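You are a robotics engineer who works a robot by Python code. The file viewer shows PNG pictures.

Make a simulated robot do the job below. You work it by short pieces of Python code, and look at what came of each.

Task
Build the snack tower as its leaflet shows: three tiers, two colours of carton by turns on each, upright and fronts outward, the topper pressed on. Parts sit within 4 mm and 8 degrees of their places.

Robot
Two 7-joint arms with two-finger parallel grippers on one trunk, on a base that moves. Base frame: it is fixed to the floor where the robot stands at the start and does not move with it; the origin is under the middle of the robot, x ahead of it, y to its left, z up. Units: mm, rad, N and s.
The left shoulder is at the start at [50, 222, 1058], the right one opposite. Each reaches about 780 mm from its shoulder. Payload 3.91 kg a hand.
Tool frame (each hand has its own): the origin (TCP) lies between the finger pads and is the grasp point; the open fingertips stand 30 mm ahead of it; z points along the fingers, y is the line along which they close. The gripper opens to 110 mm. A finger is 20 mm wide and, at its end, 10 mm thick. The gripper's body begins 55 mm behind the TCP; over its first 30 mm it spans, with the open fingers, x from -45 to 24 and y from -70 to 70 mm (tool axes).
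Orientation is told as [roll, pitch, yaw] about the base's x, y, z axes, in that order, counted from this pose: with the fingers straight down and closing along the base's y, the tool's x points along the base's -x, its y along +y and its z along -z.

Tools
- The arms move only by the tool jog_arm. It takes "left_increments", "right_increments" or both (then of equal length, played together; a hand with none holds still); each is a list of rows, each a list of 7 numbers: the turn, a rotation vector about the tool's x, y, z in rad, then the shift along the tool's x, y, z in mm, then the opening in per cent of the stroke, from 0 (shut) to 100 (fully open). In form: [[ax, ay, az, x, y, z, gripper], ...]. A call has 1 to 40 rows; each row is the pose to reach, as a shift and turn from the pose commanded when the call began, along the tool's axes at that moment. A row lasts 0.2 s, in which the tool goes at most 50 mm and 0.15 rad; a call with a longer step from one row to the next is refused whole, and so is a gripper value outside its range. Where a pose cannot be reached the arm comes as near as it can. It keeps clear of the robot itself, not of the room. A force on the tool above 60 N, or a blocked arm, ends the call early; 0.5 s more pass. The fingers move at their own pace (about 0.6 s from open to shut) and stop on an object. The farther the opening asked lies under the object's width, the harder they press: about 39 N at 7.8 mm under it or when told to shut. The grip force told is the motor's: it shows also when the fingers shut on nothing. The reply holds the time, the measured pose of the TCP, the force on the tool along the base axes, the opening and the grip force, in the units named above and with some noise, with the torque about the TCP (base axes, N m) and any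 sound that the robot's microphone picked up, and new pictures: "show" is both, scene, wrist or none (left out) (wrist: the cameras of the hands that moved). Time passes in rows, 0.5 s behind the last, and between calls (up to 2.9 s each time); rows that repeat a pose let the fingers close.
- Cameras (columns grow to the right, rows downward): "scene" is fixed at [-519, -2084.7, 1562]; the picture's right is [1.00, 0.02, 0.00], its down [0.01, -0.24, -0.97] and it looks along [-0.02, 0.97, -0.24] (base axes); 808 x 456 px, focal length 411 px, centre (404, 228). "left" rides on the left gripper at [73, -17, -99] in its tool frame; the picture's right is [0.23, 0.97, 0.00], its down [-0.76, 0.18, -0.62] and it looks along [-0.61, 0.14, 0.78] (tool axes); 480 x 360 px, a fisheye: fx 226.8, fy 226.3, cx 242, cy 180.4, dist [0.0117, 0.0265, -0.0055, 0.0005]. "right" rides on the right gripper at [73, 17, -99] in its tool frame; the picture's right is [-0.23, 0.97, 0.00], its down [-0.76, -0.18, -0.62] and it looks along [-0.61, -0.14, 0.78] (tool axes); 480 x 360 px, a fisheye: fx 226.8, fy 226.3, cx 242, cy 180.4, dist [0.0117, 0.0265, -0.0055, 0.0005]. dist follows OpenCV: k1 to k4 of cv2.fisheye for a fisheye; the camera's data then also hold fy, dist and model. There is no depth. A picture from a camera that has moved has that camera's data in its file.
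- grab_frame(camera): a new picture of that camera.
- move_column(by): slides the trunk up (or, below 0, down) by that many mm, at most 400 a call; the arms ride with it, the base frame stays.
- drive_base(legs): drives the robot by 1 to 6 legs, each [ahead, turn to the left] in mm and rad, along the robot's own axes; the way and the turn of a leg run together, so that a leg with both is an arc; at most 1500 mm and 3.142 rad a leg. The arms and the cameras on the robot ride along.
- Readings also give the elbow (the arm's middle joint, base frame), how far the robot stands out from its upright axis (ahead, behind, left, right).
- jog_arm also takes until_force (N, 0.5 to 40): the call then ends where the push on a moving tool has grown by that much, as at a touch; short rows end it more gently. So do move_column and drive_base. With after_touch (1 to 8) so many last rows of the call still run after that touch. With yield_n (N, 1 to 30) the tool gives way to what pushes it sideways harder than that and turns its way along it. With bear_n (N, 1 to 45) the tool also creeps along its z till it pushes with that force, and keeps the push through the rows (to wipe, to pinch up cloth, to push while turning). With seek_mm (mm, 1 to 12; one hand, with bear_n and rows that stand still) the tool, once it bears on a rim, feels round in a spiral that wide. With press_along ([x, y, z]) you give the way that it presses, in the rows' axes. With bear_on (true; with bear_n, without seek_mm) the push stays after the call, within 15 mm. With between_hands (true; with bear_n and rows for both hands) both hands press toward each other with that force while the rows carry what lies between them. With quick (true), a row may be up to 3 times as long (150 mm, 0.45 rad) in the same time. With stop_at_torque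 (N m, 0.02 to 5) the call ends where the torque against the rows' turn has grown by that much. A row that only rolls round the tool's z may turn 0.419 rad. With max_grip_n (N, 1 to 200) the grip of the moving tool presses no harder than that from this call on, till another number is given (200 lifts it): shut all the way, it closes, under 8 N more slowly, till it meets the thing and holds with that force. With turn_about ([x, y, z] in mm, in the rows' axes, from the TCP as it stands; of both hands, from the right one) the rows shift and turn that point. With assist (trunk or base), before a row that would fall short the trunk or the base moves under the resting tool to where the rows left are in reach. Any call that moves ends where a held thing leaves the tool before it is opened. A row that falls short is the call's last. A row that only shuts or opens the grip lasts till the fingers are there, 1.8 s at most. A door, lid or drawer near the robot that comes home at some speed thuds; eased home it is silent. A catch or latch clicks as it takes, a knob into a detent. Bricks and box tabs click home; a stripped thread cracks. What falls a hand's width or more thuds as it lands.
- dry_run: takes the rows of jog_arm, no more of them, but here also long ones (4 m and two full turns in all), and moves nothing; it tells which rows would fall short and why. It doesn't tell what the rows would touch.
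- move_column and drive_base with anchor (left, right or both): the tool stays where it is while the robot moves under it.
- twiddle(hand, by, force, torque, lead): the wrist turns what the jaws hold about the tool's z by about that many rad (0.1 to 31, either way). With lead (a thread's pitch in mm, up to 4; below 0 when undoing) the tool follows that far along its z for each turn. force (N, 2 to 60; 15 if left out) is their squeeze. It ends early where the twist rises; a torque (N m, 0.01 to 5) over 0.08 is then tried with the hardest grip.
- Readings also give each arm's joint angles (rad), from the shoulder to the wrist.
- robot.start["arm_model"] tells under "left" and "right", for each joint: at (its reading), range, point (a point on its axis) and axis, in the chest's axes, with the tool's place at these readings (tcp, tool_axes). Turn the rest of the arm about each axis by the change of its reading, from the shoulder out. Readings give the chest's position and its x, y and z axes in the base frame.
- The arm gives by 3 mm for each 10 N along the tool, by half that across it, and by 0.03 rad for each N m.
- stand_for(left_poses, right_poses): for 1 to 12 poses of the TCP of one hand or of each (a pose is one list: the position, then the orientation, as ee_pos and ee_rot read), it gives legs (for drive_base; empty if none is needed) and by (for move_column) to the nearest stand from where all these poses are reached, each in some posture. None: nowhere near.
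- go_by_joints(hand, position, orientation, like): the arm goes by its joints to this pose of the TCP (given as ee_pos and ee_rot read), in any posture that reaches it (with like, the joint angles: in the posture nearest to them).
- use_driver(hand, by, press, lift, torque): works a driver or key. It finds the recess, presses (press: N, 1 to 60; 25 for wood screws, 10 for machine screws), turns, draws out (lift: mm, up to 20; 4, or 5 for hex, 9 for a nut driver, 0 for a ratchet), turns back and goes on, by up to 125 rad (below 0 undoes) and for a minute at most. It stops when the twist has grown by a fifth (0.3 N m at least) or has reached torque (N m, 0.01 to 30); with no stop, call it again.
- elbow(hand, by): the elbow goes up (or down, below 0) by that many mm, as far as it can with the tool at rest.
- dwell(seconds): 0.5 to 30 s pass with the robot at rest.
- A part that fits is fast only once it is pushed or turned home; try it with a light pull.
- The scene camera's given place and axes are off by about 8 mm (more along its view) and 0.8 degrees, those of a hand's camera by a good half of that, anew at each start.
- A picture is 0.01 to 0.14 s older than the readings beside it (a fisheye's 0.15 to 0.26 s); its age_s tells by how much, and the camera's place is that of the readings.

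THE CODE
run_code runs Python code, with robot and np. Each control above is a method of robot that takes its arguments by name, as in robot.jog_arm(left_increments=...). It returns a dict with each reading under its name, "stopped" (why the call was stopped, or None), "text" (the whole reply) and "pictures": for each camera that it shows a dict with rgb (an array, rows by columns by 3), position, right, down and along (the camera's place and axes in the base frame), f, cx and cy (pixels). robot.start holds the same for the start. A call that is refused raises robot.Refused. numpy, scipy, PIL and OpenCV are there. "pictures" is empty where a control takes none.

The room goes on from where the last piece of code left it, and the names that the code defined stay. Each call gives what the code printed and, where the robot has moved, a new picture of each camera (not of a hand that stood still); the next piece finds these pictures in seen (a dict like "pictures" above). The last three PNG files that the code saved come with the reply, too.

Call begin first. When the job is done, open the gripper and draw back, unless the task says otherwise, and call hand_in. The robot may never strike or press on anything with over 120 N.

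Request:
begin()

```text
The code runs in /workdir/runs/start0.
clock: 0.0
left_ee_pos: [371.7, 157.4, 1036.8]
left_ee_rot: [0.0, 0.0, 0.001]
left_contact_force: [0.3, 0.1, -0.4]
left_moment: [0.0, 0.02, 0.03]
left_finger_gap: 109.8
left_grasp_force: 0.1
left_joint angles: [1.705, 0.709, -1.143, 1.923, -1.274, 2.011, -1.838]
left_elbow: [284.0, 403.7, 1098.2]
right_ee_pos: [381.4, -130.4, 1128.9]
right_ee_rot: [0.001, 0.001, -0.001]
right_contact_force: [-0.6, 1.2, 0.1]
right_moment: [-0.02, -0.01, 0.01]
right_finger_gap: 110.1
right_grasp_force: 0.1
right_joint angles: [2.075, 0.567, -1.346, 1.621, -1.075, 2.011, -1.922]
right_elbow: [279.4, -366.3, 1189.2]
trunk travel left (down, up): [-300.0, 182.0]
robot x, y, heading: [0.8, -0.8, 0.0]
stands out: [427.0, 293.0, 470.0, 433.0]
chest position: [0.1, 0.7, 1057.6]
chest axes: [[1.0, 0.0, 0.0], [0.0, 1.0, 0.0], [0.0, 0.0, 1.0]]
at 0 s; pictures: scene, right, left
```

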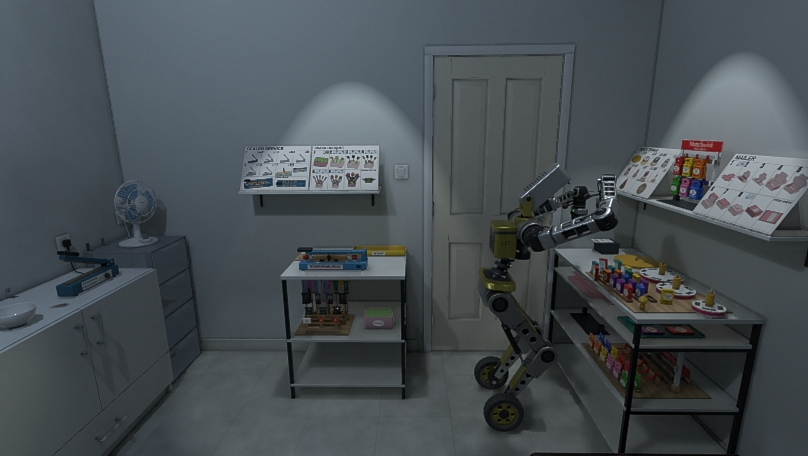

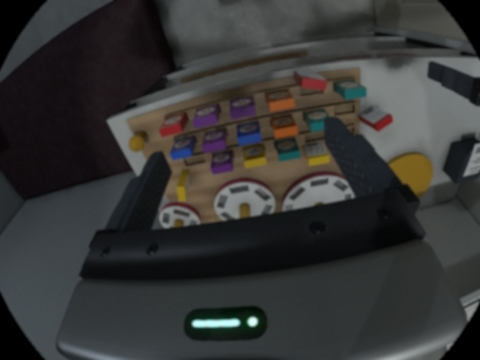

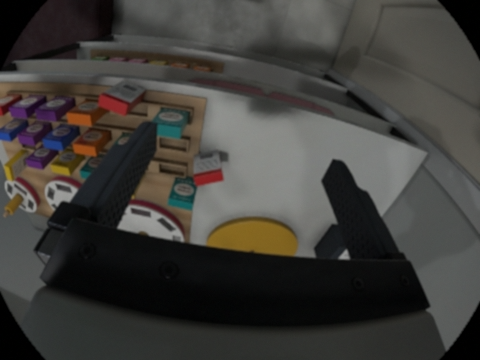

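```python
import os, json
from PIL import Image
print(robot.start.keys())
for k,v in robot.start.items():
    if k not in('pictures','text'): print(k, v)
for k,p in robot.start['pictures'].items():
    print(k,{a:b for a,b in p.items() if a!='rgb'})
P=robot.start['pictures']
im=Image.fromarray(P['scene']['rgb']).crop((540,120,808,420)).resize((1072,1200),Image.LANCZOS); im.save('a.png')
Image.fromarray(P['right']['rgb']).resize((1440,1080),Image.LANCZOS).save('b.png')
Image.fromarray(P['left']['rgb']).resize((1440,1080),Image.LANCZOS).save('c.png')
print(os.getcwd(), os.listdir('.'))
```

```text
dict_keys(['stopped', 'text', 'clock', 'left_ee_pos', 'left_ee_rot', 'left_contact_force', 'left_moment', 'left_finger_gap', 'left_grasp_force', 'left_joint angles', 'left_elbow', 'right_ee_pos', 'right_ee_rot', 'right_contact_force', 'right_moment', 'right_finger_gap', 'right_grasp_force', 'right_joint angles', 'right_elbow', 'trunk travel left (down, up)', 'robot x, y, heading', 'stands out', 'chest position', 'chest axes', 'pictures', 'arm_model'])
stopped None
clock 0.0
left_ee_pos [371.7, 157.4, 1036.8]
left_ee_rot [0.0, 0.0, 0.001]
left_contact_force [0.3, 0.1, -0.4]
left_moment [0.0, 0.02, 0.03]
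left_finger_gap 109.8
left_grasp_force 0.1
left_joint angles [1.705, 0.709, -1.143, 1.923, -1.274, 2.011, -1.838]
left_elbow [284.0, 403.7, 1098.2]
right_ee_pos [381.4, -130.4, 1128.9]
right_ee_rot [0.001, 0.001, -0.001]
right_contact_force [-0.6, 1.2, 0.1]
right_moment [-0.02, -0.01, 0.01]
right_finger_gap 110.1
right_grasp_force 0.1
right_joint angles [2.075, 0.567, -1.346, 1.621, -1.075, 2.011, -1.922]
right_elbow [279.4, -366.3, 1189.2]
trunk travel left (down, up) [-300.0, 182.0]
robot x, y, heading [0.8, -0.8, 0.0]
stands out [427.0, 293.0, 470.0, 433.0]
chest position [0.1, 0.7, 1057.6]
chest axes [[1.0, 0.0, 0.0], [0.0, 1.0, 0.0], [0.0, 0.0, 1.0]]
arm_model {'left': {'at': [1.70466, 0.70825, -1.14249, 1.92353, -1.27479, 2.00992, -1.83713], 'range': [[-1.15192, 2.96706], [-0.40143, 2.56563], [-2.56563, 2.56563], [0.03491, 2.51327], [-2.86234, 2.86234], [-2.00713, 2.00713], [-3.00197, 3.00197]], 'point': [[50.0, 157.8, 0.0], [50.0, 222.2, 0.0], [117.2, 280.3, 9.1], [284.6, 402.0, 40.0], [324.4, 329.0, 84.5], [371.0, 158.0, 167.8], [371.1, 158.0, 112.8]], 'axis': [[0.0, -1.0, 0.0], [-0.1335, 0.0, 0.991], [-0.7527, -0.6505, -0.1014], [0.3893, -0.3155, -0.8654], [-0.2382, 0.8731, -0.4254], [0.9646, 0.2636, 0.0007], [-0.0007, 0.0001, 1.0]], 'slides': [False, False, False, False, False, False, False], 'tcp': [371.2, 158.0, -22.2], 'tool_axes': [[-1.0, -0.0004, -0.0007], [-0.0004, 1.0, -0.0001], [0.0007, -0.0001, -1.0]]}, 'right': {'at': [2.07502, 0.56671, -1.34617, 1.62193, -1.07565, 2.00992, -1.92126], 'range': [[-1.15192, 2.96706], [-0.40143, 2.56563], [-2.56563, 2.56563], [0.03491, 2.51327], [-2.86234, 2.86234], [-2.00713, 2.00713], [-3.00197, 3.00197]], 'point': [[50.0, -157.8, 0.0], [50.0, -222.2, 0.0], [115.9, -270.2, 36.4], [276.8, -365.6, 130.3], [320.7, -297.2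, 178.2], [381.9, -131.0, 261.7], [382.0, -130.9, 206.7]], 'axis': [[0.0, -1.0, 0.0], [0.4832, 0.0, -0.8755], [0.7386, -0.5369, 0.4076], [-0.5758, -0.188, 0.7957], [0.3124, 0.8488, 0.4266], [-0.9384, 0.3456, -0.0003], [0.0008, 0.0013, -1.0]], 'slides': [False, False, False, False, False, False, False], 'tcp': [382.1, -130.8, 71.7], 'tool_axes': [[-1.0, 0.0025, -0.0008], [0.0025, 1.0, 0.0013], [0.0008, 0.0013, -1.0]]}}
scene {'position': array([ -519. , -2084.7,  1562. ]), 'right': array([0.9997, 0.0224, 0.    ]), 'down': array([ 0.0054, -0.2408, -0.9706]), 'along': array([-0.0217,  0.9703, -0.2409]), 'f': 411.4, 'cx': 404.0, 'cy': 228.0, 'age_s': 0.016}
right {'position': array([ 307.4, -114.4, 1229.5]), 'right': array([2.292e-01, 9.734e-01, 9.000e-04]), 'down': array([ 0.76  , -0.1795,  0.6248]), 'along': array([ 0.6083, -0.1425, -0.7809]), 'f': 226.8, 'cx': 242.0, 'cy': 180.4, 'fy': 226.3, 'dist': array([ 0.0117,  0.0265, -0.0055,  0.0005]), 'model': 'fisheye', 'age_s': 0.179}
left {'position': array([ 298.5,  141.3, 1133.9]), 'right': array([-2.269e-01,  9.739e-01,  7.000e-04]), 'down': array([0.7618, 0.1771, 0.6232]), 'along': array([ 0.6067,  0.1419, -0.7821]), 'f': 226.8, 'cx': 242.0, 'cy': 180.4, 'fy': 226.3, 'dist': array([ 0.0117,  0.0265, -0.0055,  0.0005]), 'model': 'fisheye', 'age_s': 0.193}
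/workdir/runs/start0 ['now.json', '.link', '.new', 'a.png', '.mark', 'c.png', '.shown', 'printed.txt', 'pics', 'b.png']
at 0 s; pictures: a.png, b.png, c.png
```

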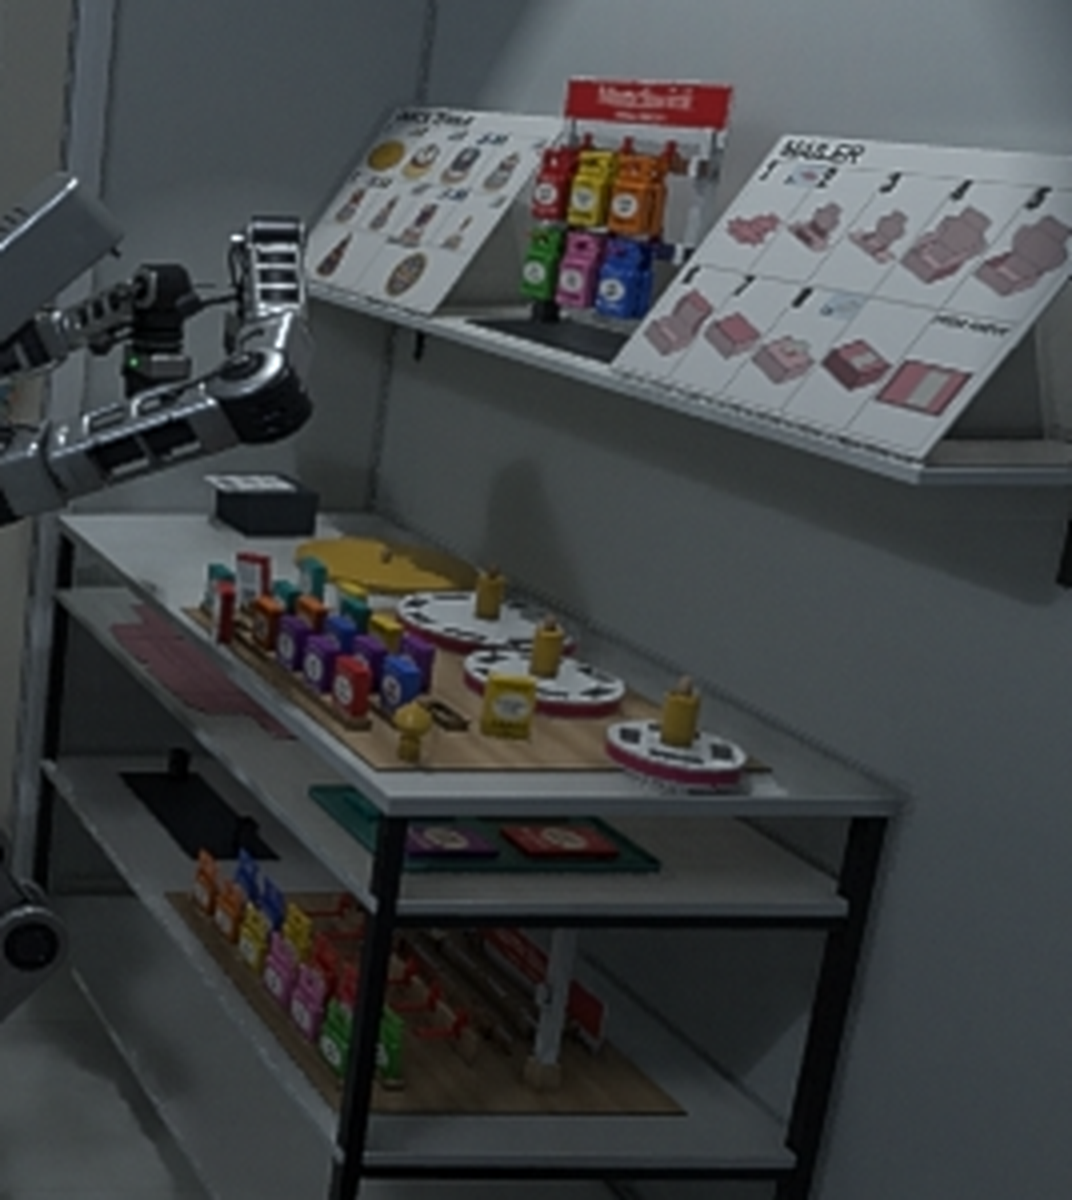

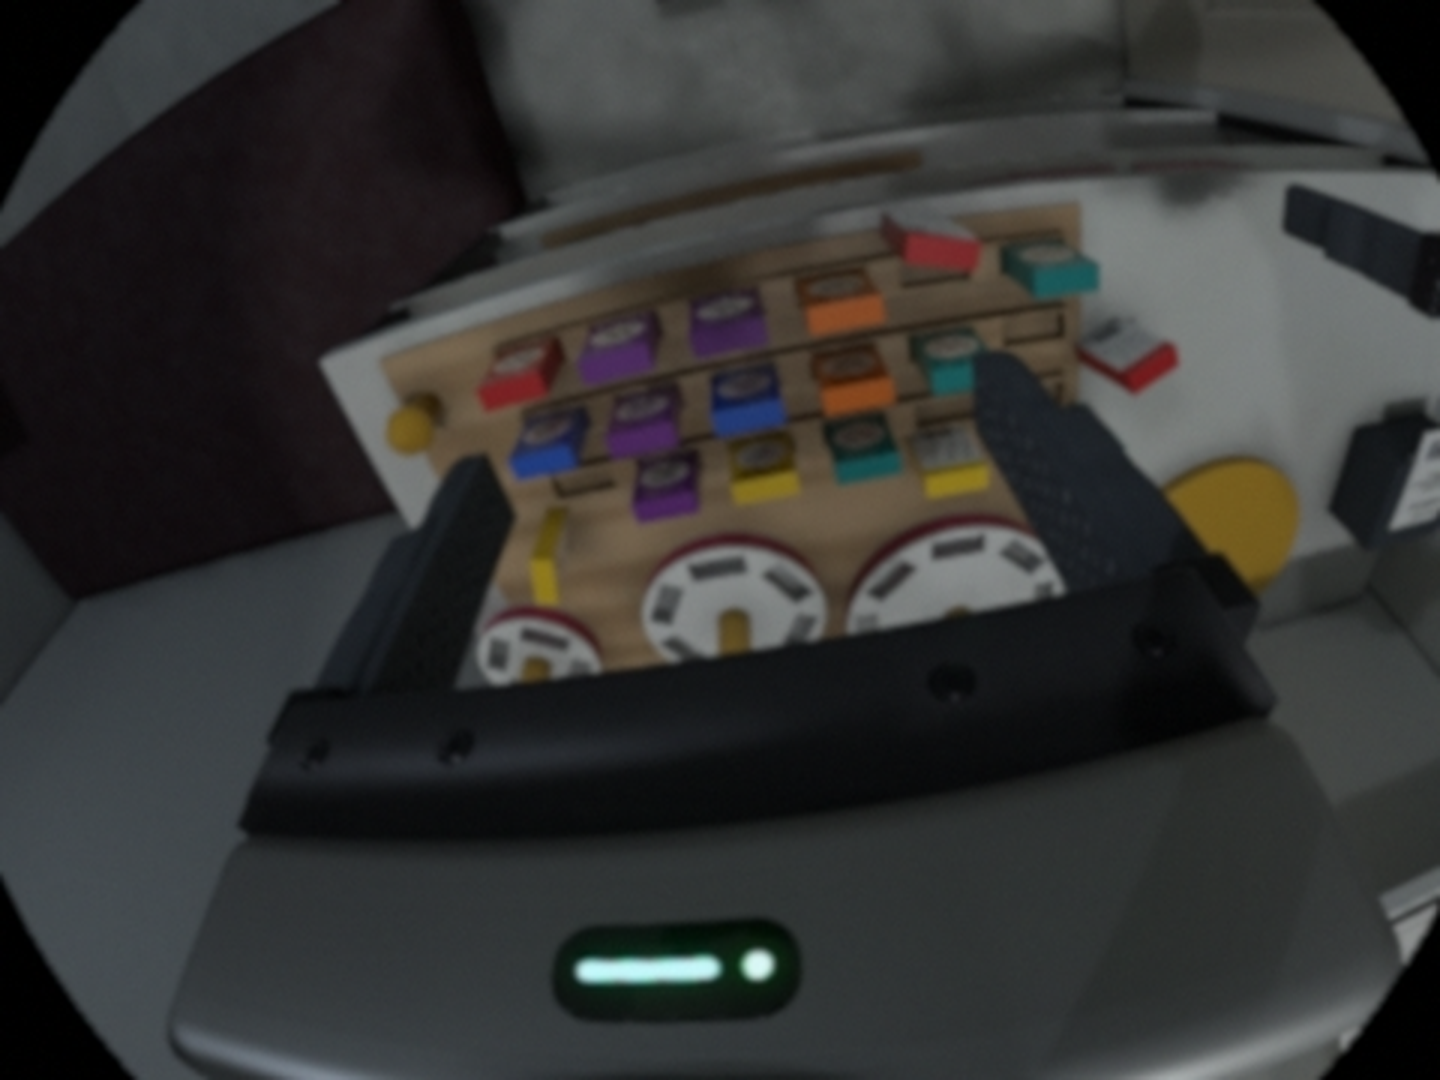

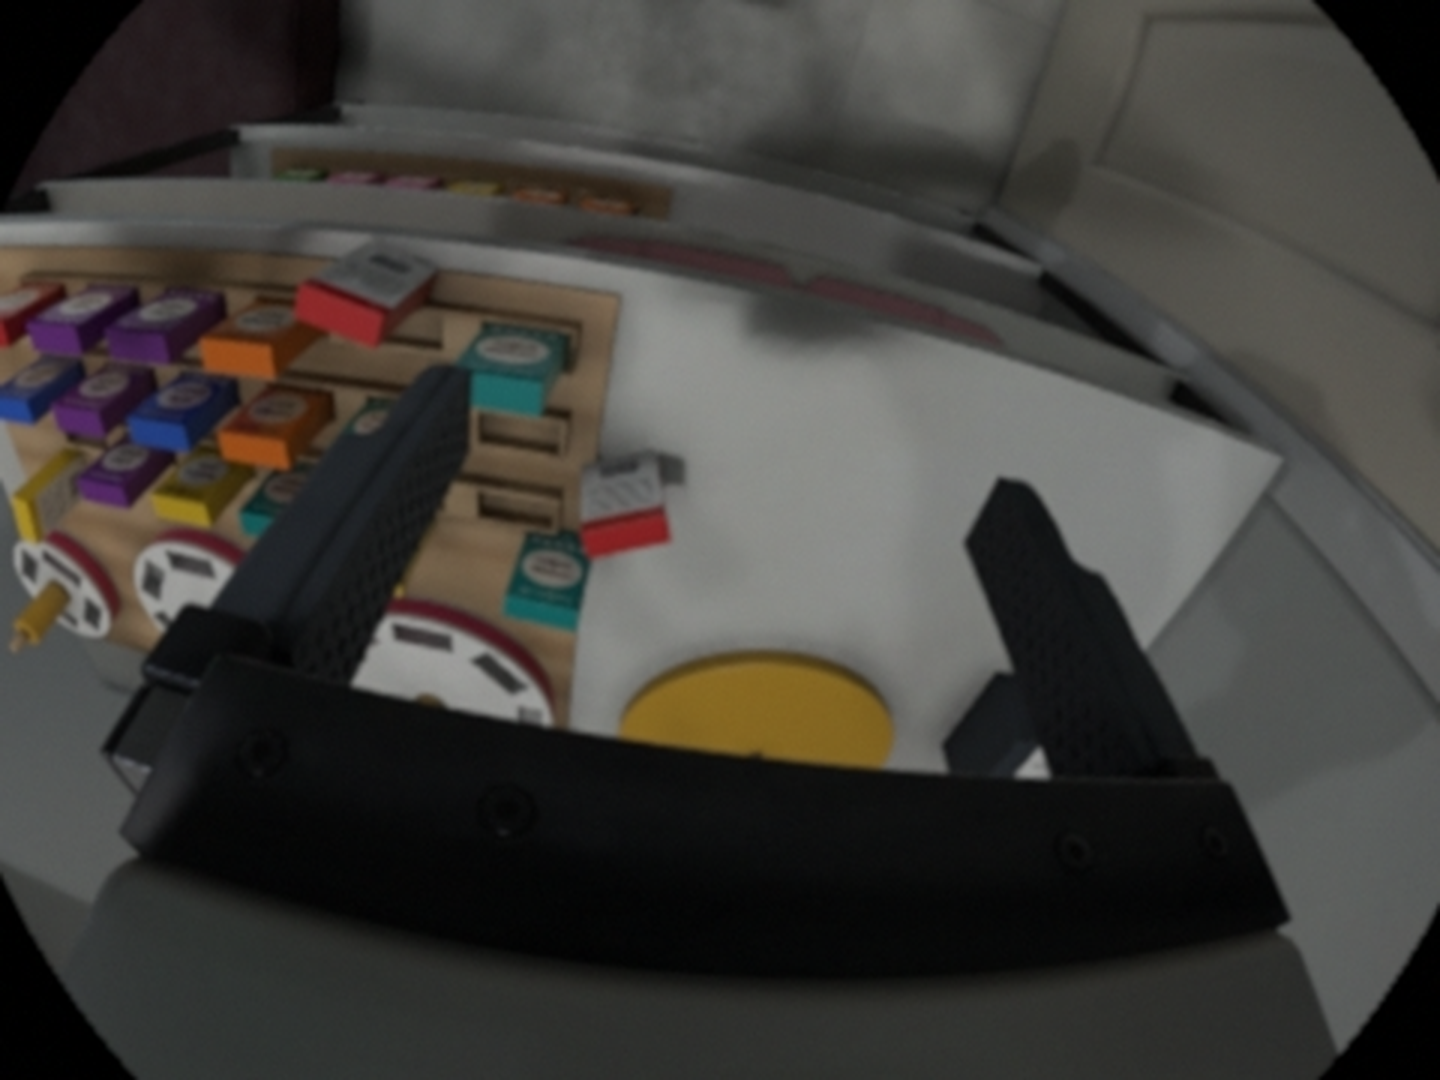

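```python
import time, cv2
from scipy.spatial.transform import Rotation as Rot
from scipy.optimize import least_squares
from PIL import ImageDraw
np.set_printoptions(precision=2,suppress=True,linewidth=160)
R0=np.diag([-1.,1,-1])
def Rof(rpy): return Rot.from_euler('xyz',rpy).as_matrix()@R0
def rpyof(R): return Rot.from_matrix(R@R0.T).as_euler('xyz')
def camR(p): return np.array([p['right'],p['down'],p['along']]).T
def ray(p,u,v):
    if 'dist' in p and p.get('model')=='fisheye':
        x=(u-p['cx'])/p['f']; y=(v-p['cy'])/p['fy']; td=np.hypot(x,y); k=p['dist']; t=td
        for _ in range(12):
            f=t*(1+k[0]*t**2+k[1]*t**4+k[2]*t**6+k[3]*t**8)-td
            t-=f/(1+3*k[0]*t**2+5*k[1]*t**4+7*k[2]*t**6+9*k[3]*t**8)
        s=np.sin(t)/max(td,1e-9); d=np.array([x*s,y*s,np.cos(t)])
    else:
        d=np.array([(u-p['cx'])/p['f'],(v-p['cy'])/p['f'],1.]); d/=np.linalg.norm(d)
    return np.array(p['position'],float), camR(p)@d
def proj(p,X):
    X=np.asarray(X,float); c=(X-p['position'])@camR(p)
    if p.get('model')=='fisheye':
        r=np.hypot(c[...,0],c[...,1]); t=np.arctan2(r,c[...,2]); k=p['dist']
        td=t*(1+k[0]*t**2+k[1]*t**4+k[2]*t**6+k[3]*t**8); s=td/np.maximum(r,1e-9)
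        return np.stack([p['cx']+p['f']*c[...,0]*s,p['cy']+p['fy']*c[...,1]*s],-1)
    return np.stack([p['cx']+p['f']*c[...,0]/c[...,2],p['cy']+p['f']*c[...,1]/c[...,2]],-1)
def tri(obs):
    A=np.zeros((3,3));b=np.zeros(3)
    for p,u,v in obs:
        o,d=ray(p,u,v);M=np.eye(3)-np.outer(d,d);A+=M;b+=M@o
    X=np.linalg.solve(A,b)
    return X,[np.round(proj(p,X)-[u,v],1) for p,u,v in obs]
def onz(p,u,v,z):
    o,d=ray(p,u,v); return o+d*(z-o[2])/d[2]
L,Rr,S=P['left'],P['right'],P['scene']
print('board corner',tri([(L,620/3,294/3),(Rr,1080/3,204/3)]))
print('red top',tri([(L,380/3,345/3),(Rr,975/3,270/3)]))
print('teal top',tri([(L,542/3,414/3),(Rr,1098/3,290/3)]))
print('table corner RF',tri([(Rr,322/3,360/3),(S,540+385/4,120+797/4)]))
print('table corner LF',tri([(L,1283/3,458/3),(S,540+60/4,120+515/4)]))
for n,(u,v) in dict(tb=(900,797),y=(385,555),d1=(488,615),d2=(547,675),d3=(680,745),box=(265,533)).items(): print(n,onz(S,540+u/4,120+v/4,760))
```

```text
board corner (array([424.57, 111.27, 772.62]), [array([0. , 0.9]), array([-0.3, -0.7])])
red top (array([439.9 ,   4.66, 848.31]), [array([ 0.1, -0.3]), array([0. , 0.2])])
teal top (array([464.78,  88.42, 845.01]), [array([ 0. , -0.5]), array([0.1, 0.3])])
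table corner RF (array([ 415.98, -474.8 ,  769.98]), [array([-0.1,  2.8]), array([-1.7,  0.4])])
table corner LF (array([420.82, 603.6 , 763.46]), [array([-7.3,  4.2]), array([-3.1, -1.1])])
tb [ 987.18 -438.19  760.  ]
y [870.52 384.26 760.  ]
d1 [873.87 116.82 760.  ]
d2 [ 820.8 -102.6  760. ]
d3 [ 843.52 -310.81  760.  ]
box [735.76 495.11 760.  ]
at 0 s; pictures: none, as the robot has not moved
```

```python
ST={'last':robot.start}
GR={'left':100.,'right':100.}
def upd(r):
    ST['last']=r; return r
def pose(h,r=None):
    r=r or ST['last']; return np.array(r[h+'_ee_pos'],float),Rof(r[h+'_ee_rot'])
def rows_to(h,pos,R,grip=None,step=35.,astep=0.11,p0=None,Rs=None,minrows=1):
    if p0 is None: p0,Rs=pose(h)
    d=Rs.T@(np.asarray(pos,float)-p0); a=Rot.from_matrix(Rs.T@R).as_rotvec()
    n=int(max(minrows,np.ceil(np.linalg.norm(d)/step),np.ceil(np.linalg.norm(a)/astep)))
    g=GR[h] if grip is None else grip
    return [list(a*(i+1)/n)+list(d*(i+1)/n)+[g] for i in range(n)]
def brief(r,h):
    print(h,'pos',r[h+'_ee_pos'],'rot',r[h+'_ee_rot'],'F',r[h+'_contact_force'],'gap',r[h+'_finger_gap'],'gf',r[h+'_grasp_force'],'stop',r['stopped'], '|', r['text'].splitlines()[0][:200] if not r['text'].startswith('clock') else '')
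def jog(h,rows,**kw):
    rows=[[float(x) for x in r] for r in rows]
    r=upd(robot.jog_arm(**{h+'_increments':rows},**kw)); GR[h]=rows[-1][6]; return r
def dry(h,pos,R):
    rows=rows_to(h,pos,R)[:40]
    r=robot.dry_run(**{h+'_increments':[[float(x) for x in q] for q in rows]}); print(r['text']); return r
dry('left',[480,330,1250],Rof([0,-1.2,0.3]))
r=upd(robot.dwell(seconds=0.5)); print(r['text'])
r=upd(robot.dwell(seconds=0.5)); print(r['text'])
```

```text
every row is in reach
clock: 0.5
left_ee_pos: [371.7, 157.3, 1036.9]
left_ee_rot: [0.0, 0.0, 0.001]
left_contact_force: [0.7, 1.0, -0.6]
left_mean force: [-0.29, -0.41, -0.09]
left_moment: [-0.01, -0.02, 0.04]
left_finger_gap: 109.8
left_grasp_force: 0.1
left_joint angles: [1.705, 0.709, -1.143, 1.923, -1.274, 2.011, -1.838]
left_elbow: [284.0, 403.7, 1098.2]
right_ee_pos: [381.4, -130.4, 1128.9]
right_ee_rot: [0.001, -0.001, -0.001]
right_contact_force: [1.1, 0.0, -0.2]
right_mean force: [-0.11, -0.11, 0.33]
right_moment: [0.01, 0.02, -0.01]
right_finger_gap: 110.1
right_grasp_force: 0.1
right_joint angles: [2.075, 0.567, -1.346, 1.621, -1.075, 2.011, -1.922]
right_elbow: [279.4, -366.3, 1189.2]
trunk travel left (down, up): [-300.0, 182.0]
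robot x, y, heading: [0.8, -0.8, 0.0]
stands out: [427.0, 293.0, 470.0, 433.0]
chest position: [0.1, 0.7, 1057.6]
chest axes: [[1.0, 0.0, 0.0], [0.0, 1.0, 0.0], [0.0, 0.0, 1.0]]
clock: 1.0
left_ee_pos: [371.7, 157.4, 1036.8]
left_ee_rot: [0.0, 0.0, 0.001]
left_contact_force: [-0.2, -0.2, 0.7]
left_mean force: [0.14, -0.18, -0.15]
left_moment: [-0.02, -0.01, 0.02]
left_finger_gap: 109.8
left_grasp_force: 0.1
left_joint angles: [1.705, 0.709, -1.143, 1.923, -1.274, 2.011, -1.838]
left_elbow: [284.0, 403.7, 1098.2]
right_ee_pos: [381.4, -130.4, 1128.9]
right_ee_rot: [0.001, 0.001, -0.001]
right_contact_force: [-0.4, 0.3, 0.7]
right_mean force: [-0.24, 0.13, -0.03]
right_moment: [-0.01, 0.0, 0.01]
right_finger_gap: 110.1
right_grasp_force: 0.0
right_joint angles: [2.075, 0.567, -1.346, 1.621, -1.075, 2.011, -1.922]
right_elbow: [279.4, -366.3, 1189.2]
trunk travel left (down, up): [-300.0, 182.0]
robot x, y, heading: [0.8, -0.8, 0.0]
stands out: [427.0, 293.0, 470.0, 433.0]
chest position: [0.1, 0.7, 1057.6]
chest axes: [[1.0, 0.0, 0.0], [0.0, 1.0, 0.0], [0.0, 0.0, 1.0]]
at 1 s; pictures: scene
```

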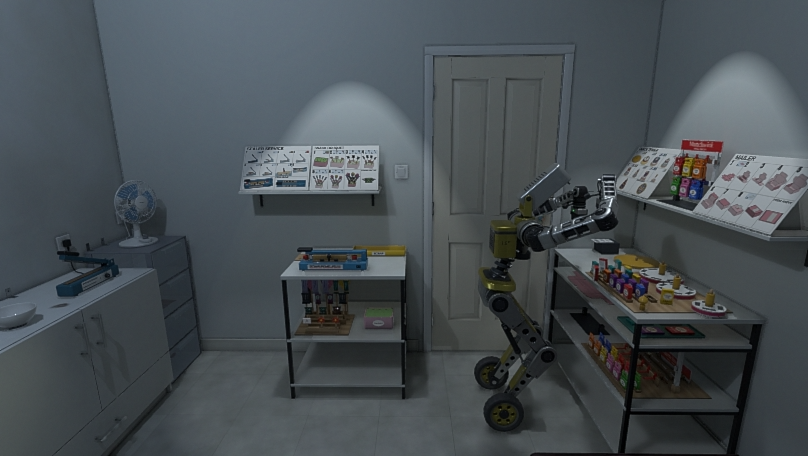

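```python
def move(h,pos,R,grip=None,step=35.,astep=0.11,**kw):
    rows=rows_to(h,pos,R,grip,step,astep)
    assert len(rows)<=40
    r=jog(h,rows,**kw); brief(r,h); return r
def grab(c):
    r=robot.grab_frame(camera=c); return r['pictures'][c]
def rect(p,look,up=(0,0,1),f=600,W=1200,H=900,interp=cv2.INTER_CUBIC):
    z=np.asarray(look,float); z=z/np.linalg.norm(z); x=np.cross(z,up); x/=np.linalg.norm(x); y=np.cross(z,x)
    u,v=np.meshgrid(np.arange(W)-W/2,np.arange(H)-H/2)
    X=p['position']+(u[...,None]*x+v[...,None]*y+f*z)
    m=proj(p,X).astype(np.float32)
    return cv2.remap(p['rgb'],m[...,0],m[...,1],interp)
def save(a,n): Image.fromarray(np.clip(a,0,255).astype(np.uint8)).save(n)
r=move('left',[480,330,1250],Rof([0,-1.2,0.3]))
p=grab('left'); save(rect(p,[1,0.3,0.1],f=700),'a.png')
```

```text
left pos [479.3, 330.5, 1248.6] rot [0.01, -1.203, 0.288] F [0.2, -0.4, -1.0] gap 109.8 gf 0.1 stop None |
at 4 s; pictures: scene, left, a.png
```

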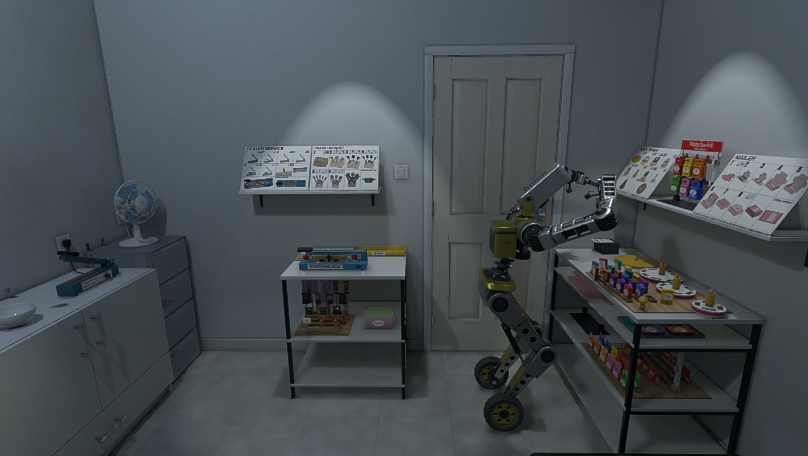

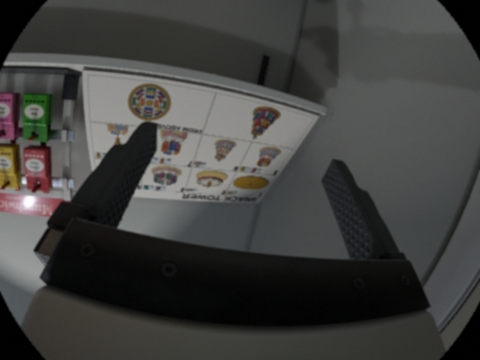

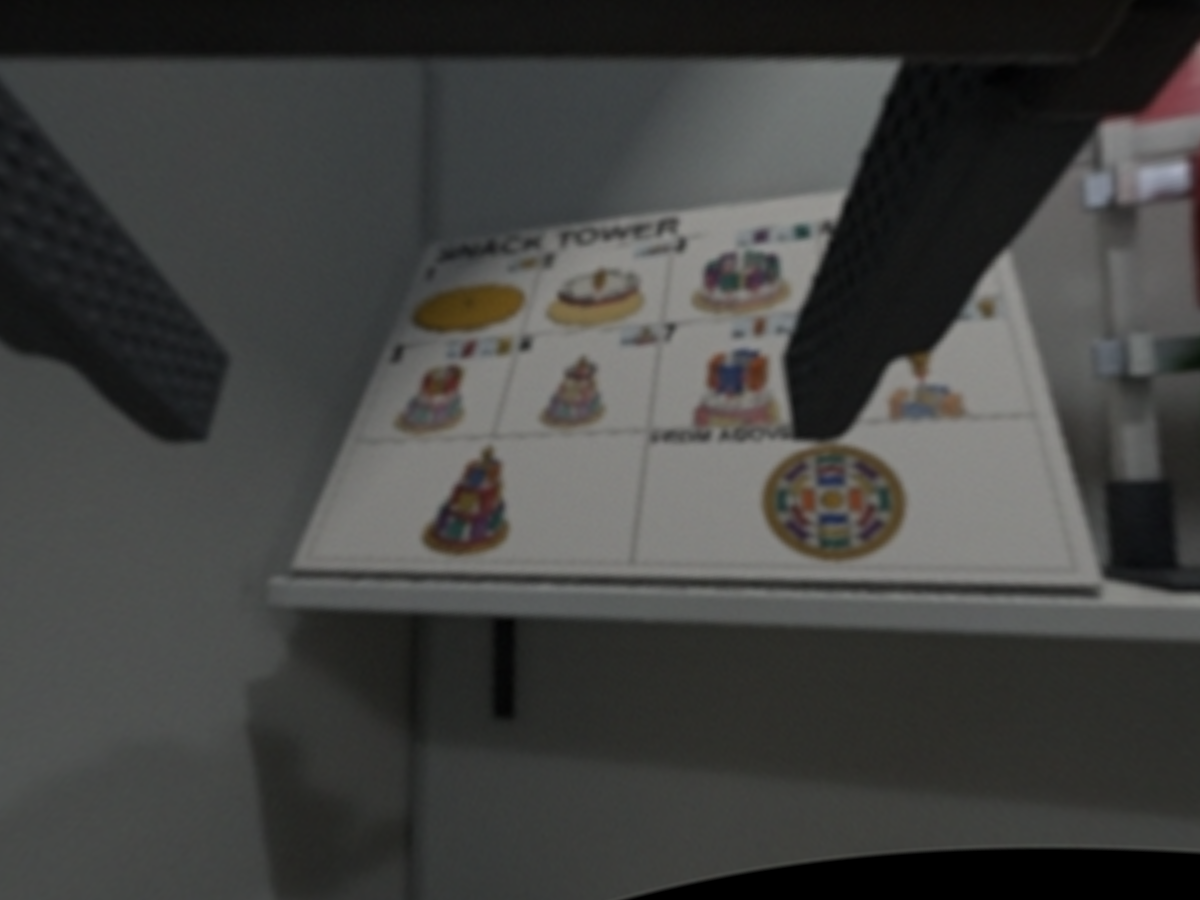

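```python
p=seen['left']; S=seen['scene']
for n,a,b in [('BL',(320,115),(540+295/4,120+283/4)),('BR',(84,70),(540+430/4,120+315/4)),('TL',(257,203),(540+395/4,120+108/4))]:
    print(n,tri([(p,*a),(S,*b)]))
print(ST['last']['text'])
```

```text
BL (array([ 807.  ,  649.51, 1160.47]), [array([ 0.3, -6.1]), array([-0.1, -2.3])])
BR (array([ 754.82,  152.67, 1181.19]), [array([ 0.1, -2.2]), array([ 0.1, -0.6])])
TL (array([ 889.31,  579.36, 1441.59]), [array([-1.3, -3.5]), array([-1. , -1.3])])
clock: 3.9
left_ee_pos: [479.3, 330.5, 1248.6]
left_ee_rot: [0.01, -1.203, 0.288]
left_contact_force: [0.2, -0.4, -1.0]
left_moment: [0.01, 0.03, 0.01]
left_finger_gap: 109.8
left_grasp_force: 0.1
left_joint angles: [2.204, 1.08, -1.388, 1.911, -2.101, 1.576, -2.176]
left_elbow: [173.4, 473.4, 1153.7]
right_ee_pos: [381.4, -130.6, 1128.9]
right_ee_rot: [0.001, 0.001, -0.001]
right_contact_force: [-0.8, 0.0, -0.6]
right_moment: [0.04, 0.0, -0.01]
right_finger_gap: 110.1
right_grasp_force: 0.1
right_joint angles: [2.075, 0.567, -1.346, 1.623, -1.077, 2.009, -1.922]
right_elbow: [279.4, -366.3, 1189.2]
left joints allow a turn about the tool's z of: [0.873, -5.585]
trunk travel left (down, up): [-300.0, 182.0]
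robot x, y, heading: [0.8, -0.8, 0.0]
stands out: [528.0, 293.0, 541.0, 433.0]
chest position: [0.1, 0.5, 1058.0]
chest axes: [[1.0, 0.0, 0.0], [0.0, 1.0, 0.0002], [0.0, -0.0002, 1.0]]
at 4 s; pictures: none, as the robot has not moved
```

```python
dry('left',[690,400,1440],Rof([0,-1.25,0.0]))
r=move('left',[690,400,1440],Rof([0,-1.25,0.0]))
p=grab('left'); save(rect(p,[0.9,0.0,-0.43],f=600,W=1400,H=1000),'a.png'); LF=[p]
```

```text
left hand would fall short: row 7, 8, 9 (row 7: joint 7 at its end (1 is at the shoulder); short by 24.0 mm and 0.017 rad; the last pose is in reach with the trunk moved by 150.0 mm; with assist the robot looks for a place from which the rows are in reach)
left pos [627.2, 381.1, 1382.3] rot [-0.031, -1.236, 0.119] F [0.2, 0.0, 0.2] gap 109.8 gf 0.1 stop None |
at 6 s; pictures: scene, left, a.png
```

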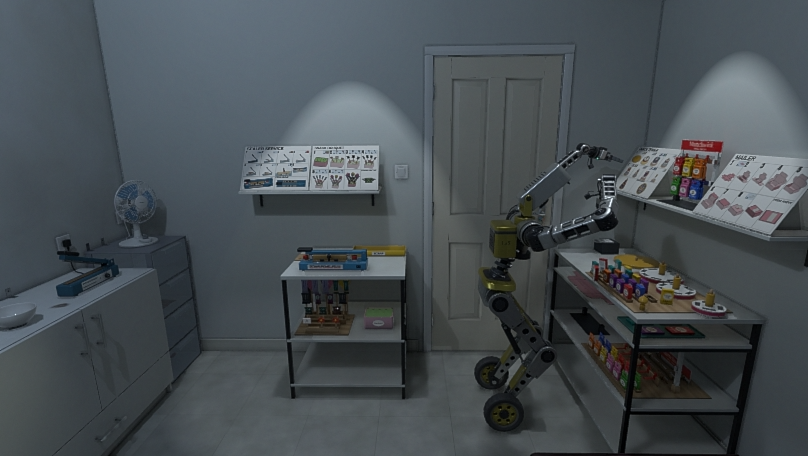

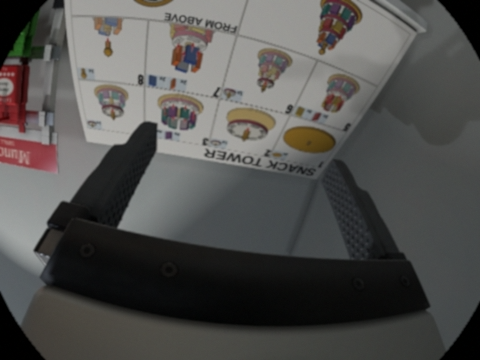

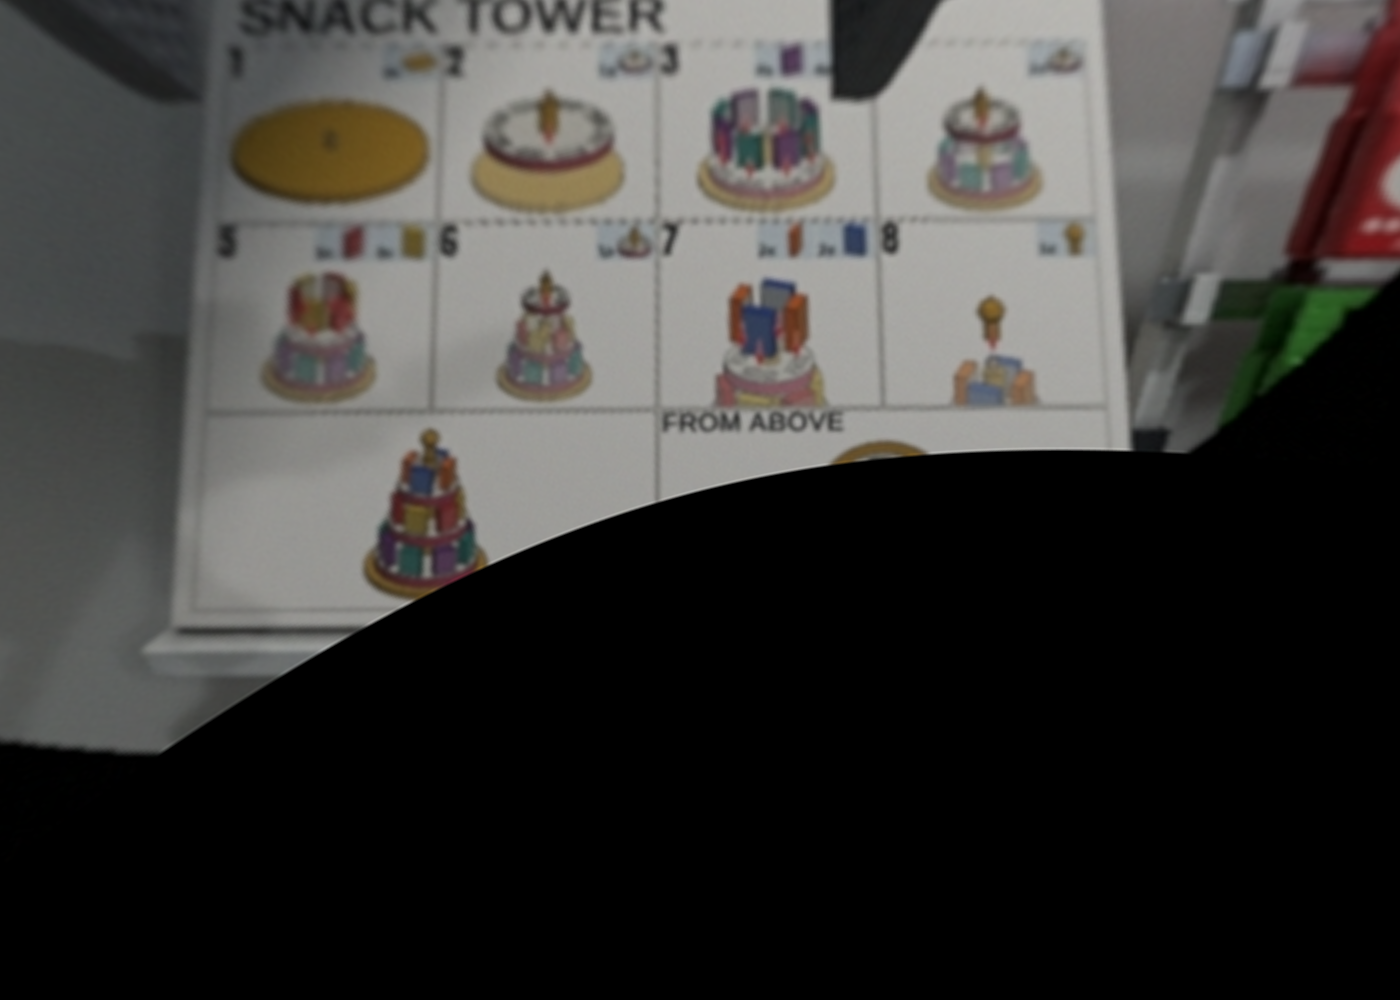

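```python
p1=p2=None
import glob
print(sorted(os.listdir('pics'))[-10:])
pA=dict(seen['left'])
print(ST['last']['text'])
r=upd(robot.move_column(by=120)); brief(r,'left')
dry('left',[660,380,1440],Rof([0,-0.85,0.1]))
```

```text
['008_scene.json', '008_scene.png', '011_left.json', '011_left.png', '012_left.json', '012_left.png', '012_right.json', '012_right.png', '012_scene.json', '012_scene.png']
clock: 6.1
left_ee_pos: [627.2, 381.1, 1382.3]
left_ee_rot: [-0.031, -1.236, 0.119]
left_contact_force: [0.2, 0.0, 0.2]
left_moment: [0.02, 0.01, 0.01]
left_finger_gap: 109.8
left_grasp_force: 0.1
left_joint angles: [2.402, 0.531, -1.778, 0.574, -1.506, 1.058, -3.016]
left_elbow: [231.9, 358.8, 1254.9]
left hand out of reach, approached as far as the arm can: row 7 (row 7: joint 7 at its end (1 is at the shoulder); short by 23.0 mm and 0.035 rad)
right_ee_pos: [381.3, -130.4, 1128.9]
right_ee_rot: [0.001, 0.001, -0.001]
right_contact_force: [-0.1, -0.1, -0.4]
right_moment: [0.0, 0.01, 0.03]
right_finger_gap: 110.1
right_grasp_force: 0.1
right_joint angles: [2.073, 0.567, -1.347, 1.623, -1.077, 2.009, -1.922]
right_elbow: [276.2, -366.1, 1188.0]
left joints allow a turn about the tool's z of: [0.0, -5.934]
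trunk travel left (down, up): [-300.0, 182.0]
robot x, y, heading: [0.8, -0.8, 0.0]
stands out: [664.0, 293.0, 452.0, 433.0]
chest position: [0.1, -0.4, 1059.2]
chest axes: [[1.0, 0.0, 0.0001], [0.0, 1.0, 0.0], [-0.0001, 0.0, 1.0]]
left pos [627.7, 382.0, 1502.0] rot [-0.028, -1.234, 0.12] F [0.7, -0.1, 0.1] gap 109.8 gf 0.0 stop None | 
left hand would fall short: row 1, 2, 3, 4 (row 1: joint 7 at its end (1 is at the shoulder); short by 14.0 mm and 0.087 rad; no clear posture reaches the last pose from here; it does with the base 200.0 mm ahead and 0.0 to the left; it does with the tool turned by [0.052, -0.524, 0.0] rad about the base axes; with assist the robot looks for a place from which the rows are in reach)
at 8 s; pictures: scene, right, left
```

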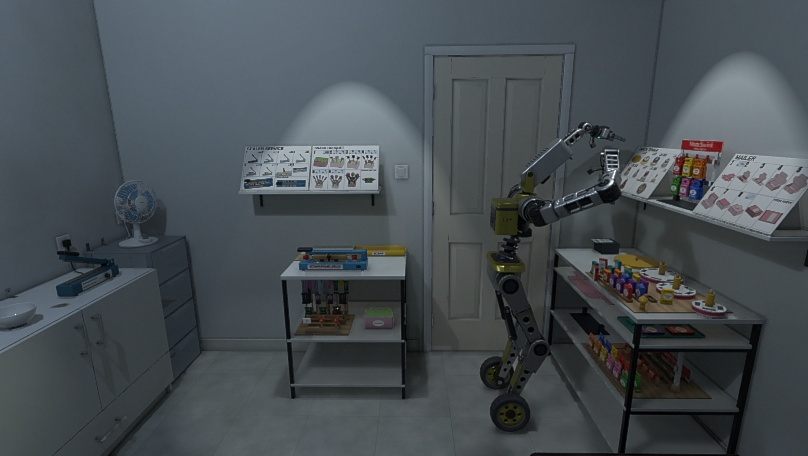

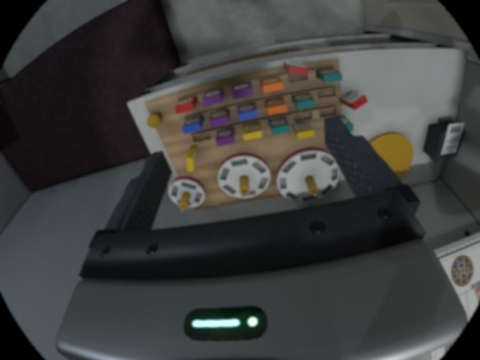

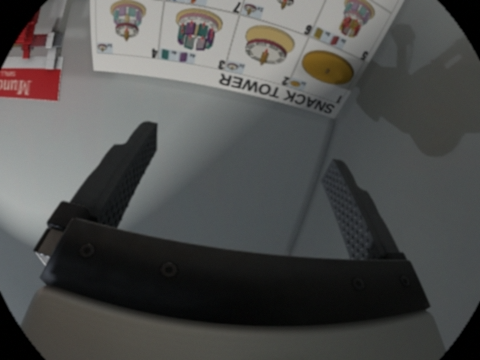

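```python
pB=seen['left']
print(tri([(pA,88,141),(pB,93,70)]))
print(tri([(pA,310,140),(pB,328,68)]))
print(tri([(pA,250,131),(pB,265,52)]))
save(rect(pB,[0.9,0.0,-0.3],f=800,W=1600,H=700),'a.png')
for t,R in [([690,290,1330],[0,-1.2,0.0]),([690,290,1330],[0,-1.2,0.25]),([680,290,1330],[0,-1.1,0.25])]: dry('left',t,Rof(R))
```

```text
(array([ 870.36,  166.49, 1444.79]), [array([-1.2,  0. ]), array([1.3, 0.1])])
(array([ 830.51,  523.01, 1371.8 ]), [array([-0.8, -0.2]), array([0.9, 0.2])])
(array([ 832.56,  424.19, 1379.92]), [array([-2.3, -0.4]), array([2.4, 0.4])])
every row is in reach
every row is in reach
every row is in reach
at 8 s; pictures: scene, a.png
```

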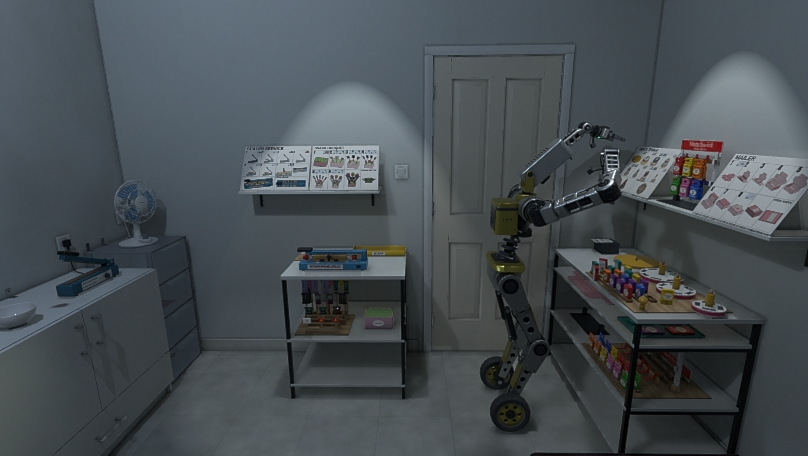

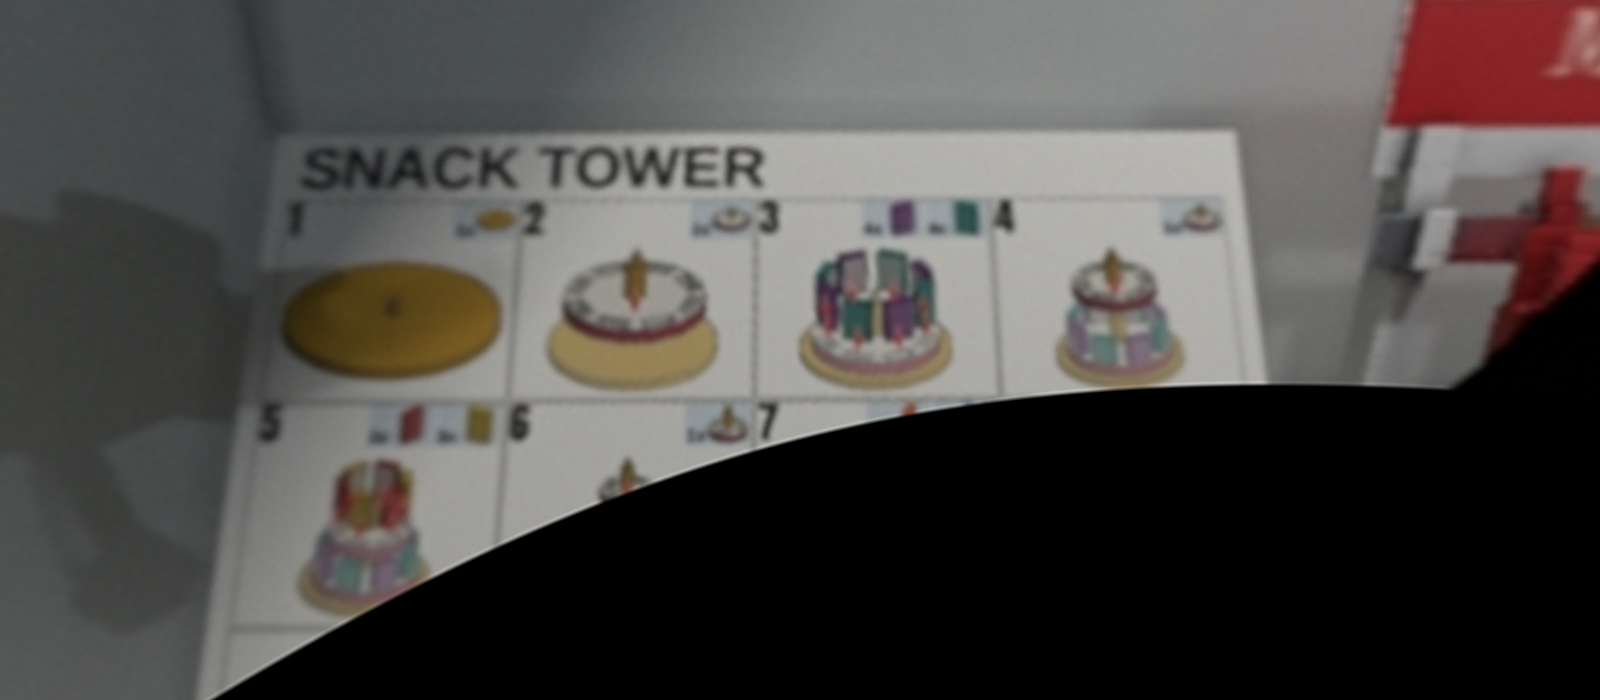

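```python
r=move('left',[680,290,1310],Rof([0,-1.1,0.0]))
def stack(c,n=4):
    ps=[grab(c) for _ in range(n)]
    q=dict(ps[-1]); q['rgb']=np.mean([x['rgb'].astype(np.float32) for x in ps],0).astype(np.float32)
    for k in('position','right','down','along'): q[k]=np.mean([x[k] for x in ps],0)
    return q
def plane_view(p,o,ex,ey,w,h,s):
    u,v=np.meshgrid((np.arange(int(w*s))+.5)/s-w/2,(np.arange(int(h*s))+.5)/s-h/2)
    X=np.asarray(o,float)+u[...,None]*np.asarray(ex,float)+v[...,None]*np.asarray(ey,float)
    m=proj(p,X).astype(np.float32)
    return cv2.remap(p['rgb'],m[...,0],m[...,1],cv2.INTER_CUBIC)
def sharp(a,s=4,k=1.0,g=1.4):
    a=a.astype(np.float32); return (a+k*(a-cv2.GaussianBlur(a,(0,0),s)))*g
robot.dwell(seconds=0.5)
p=stack('left'); LF.append(p)
save(sharp(plane_view(p,[795,330,1310],[0,-1,0],[-0.49,0,-0.872],400,340,4),8),'a.png')
```

```text
left pos [680.4, 287.6, 1309.2] rot [-0.008, -1.103, 0.008] F [0.2, 0.5, -0.3] gap 109.8 gf 0.0 stop None |
at 10 s; pictures: scene, left, a.png
```

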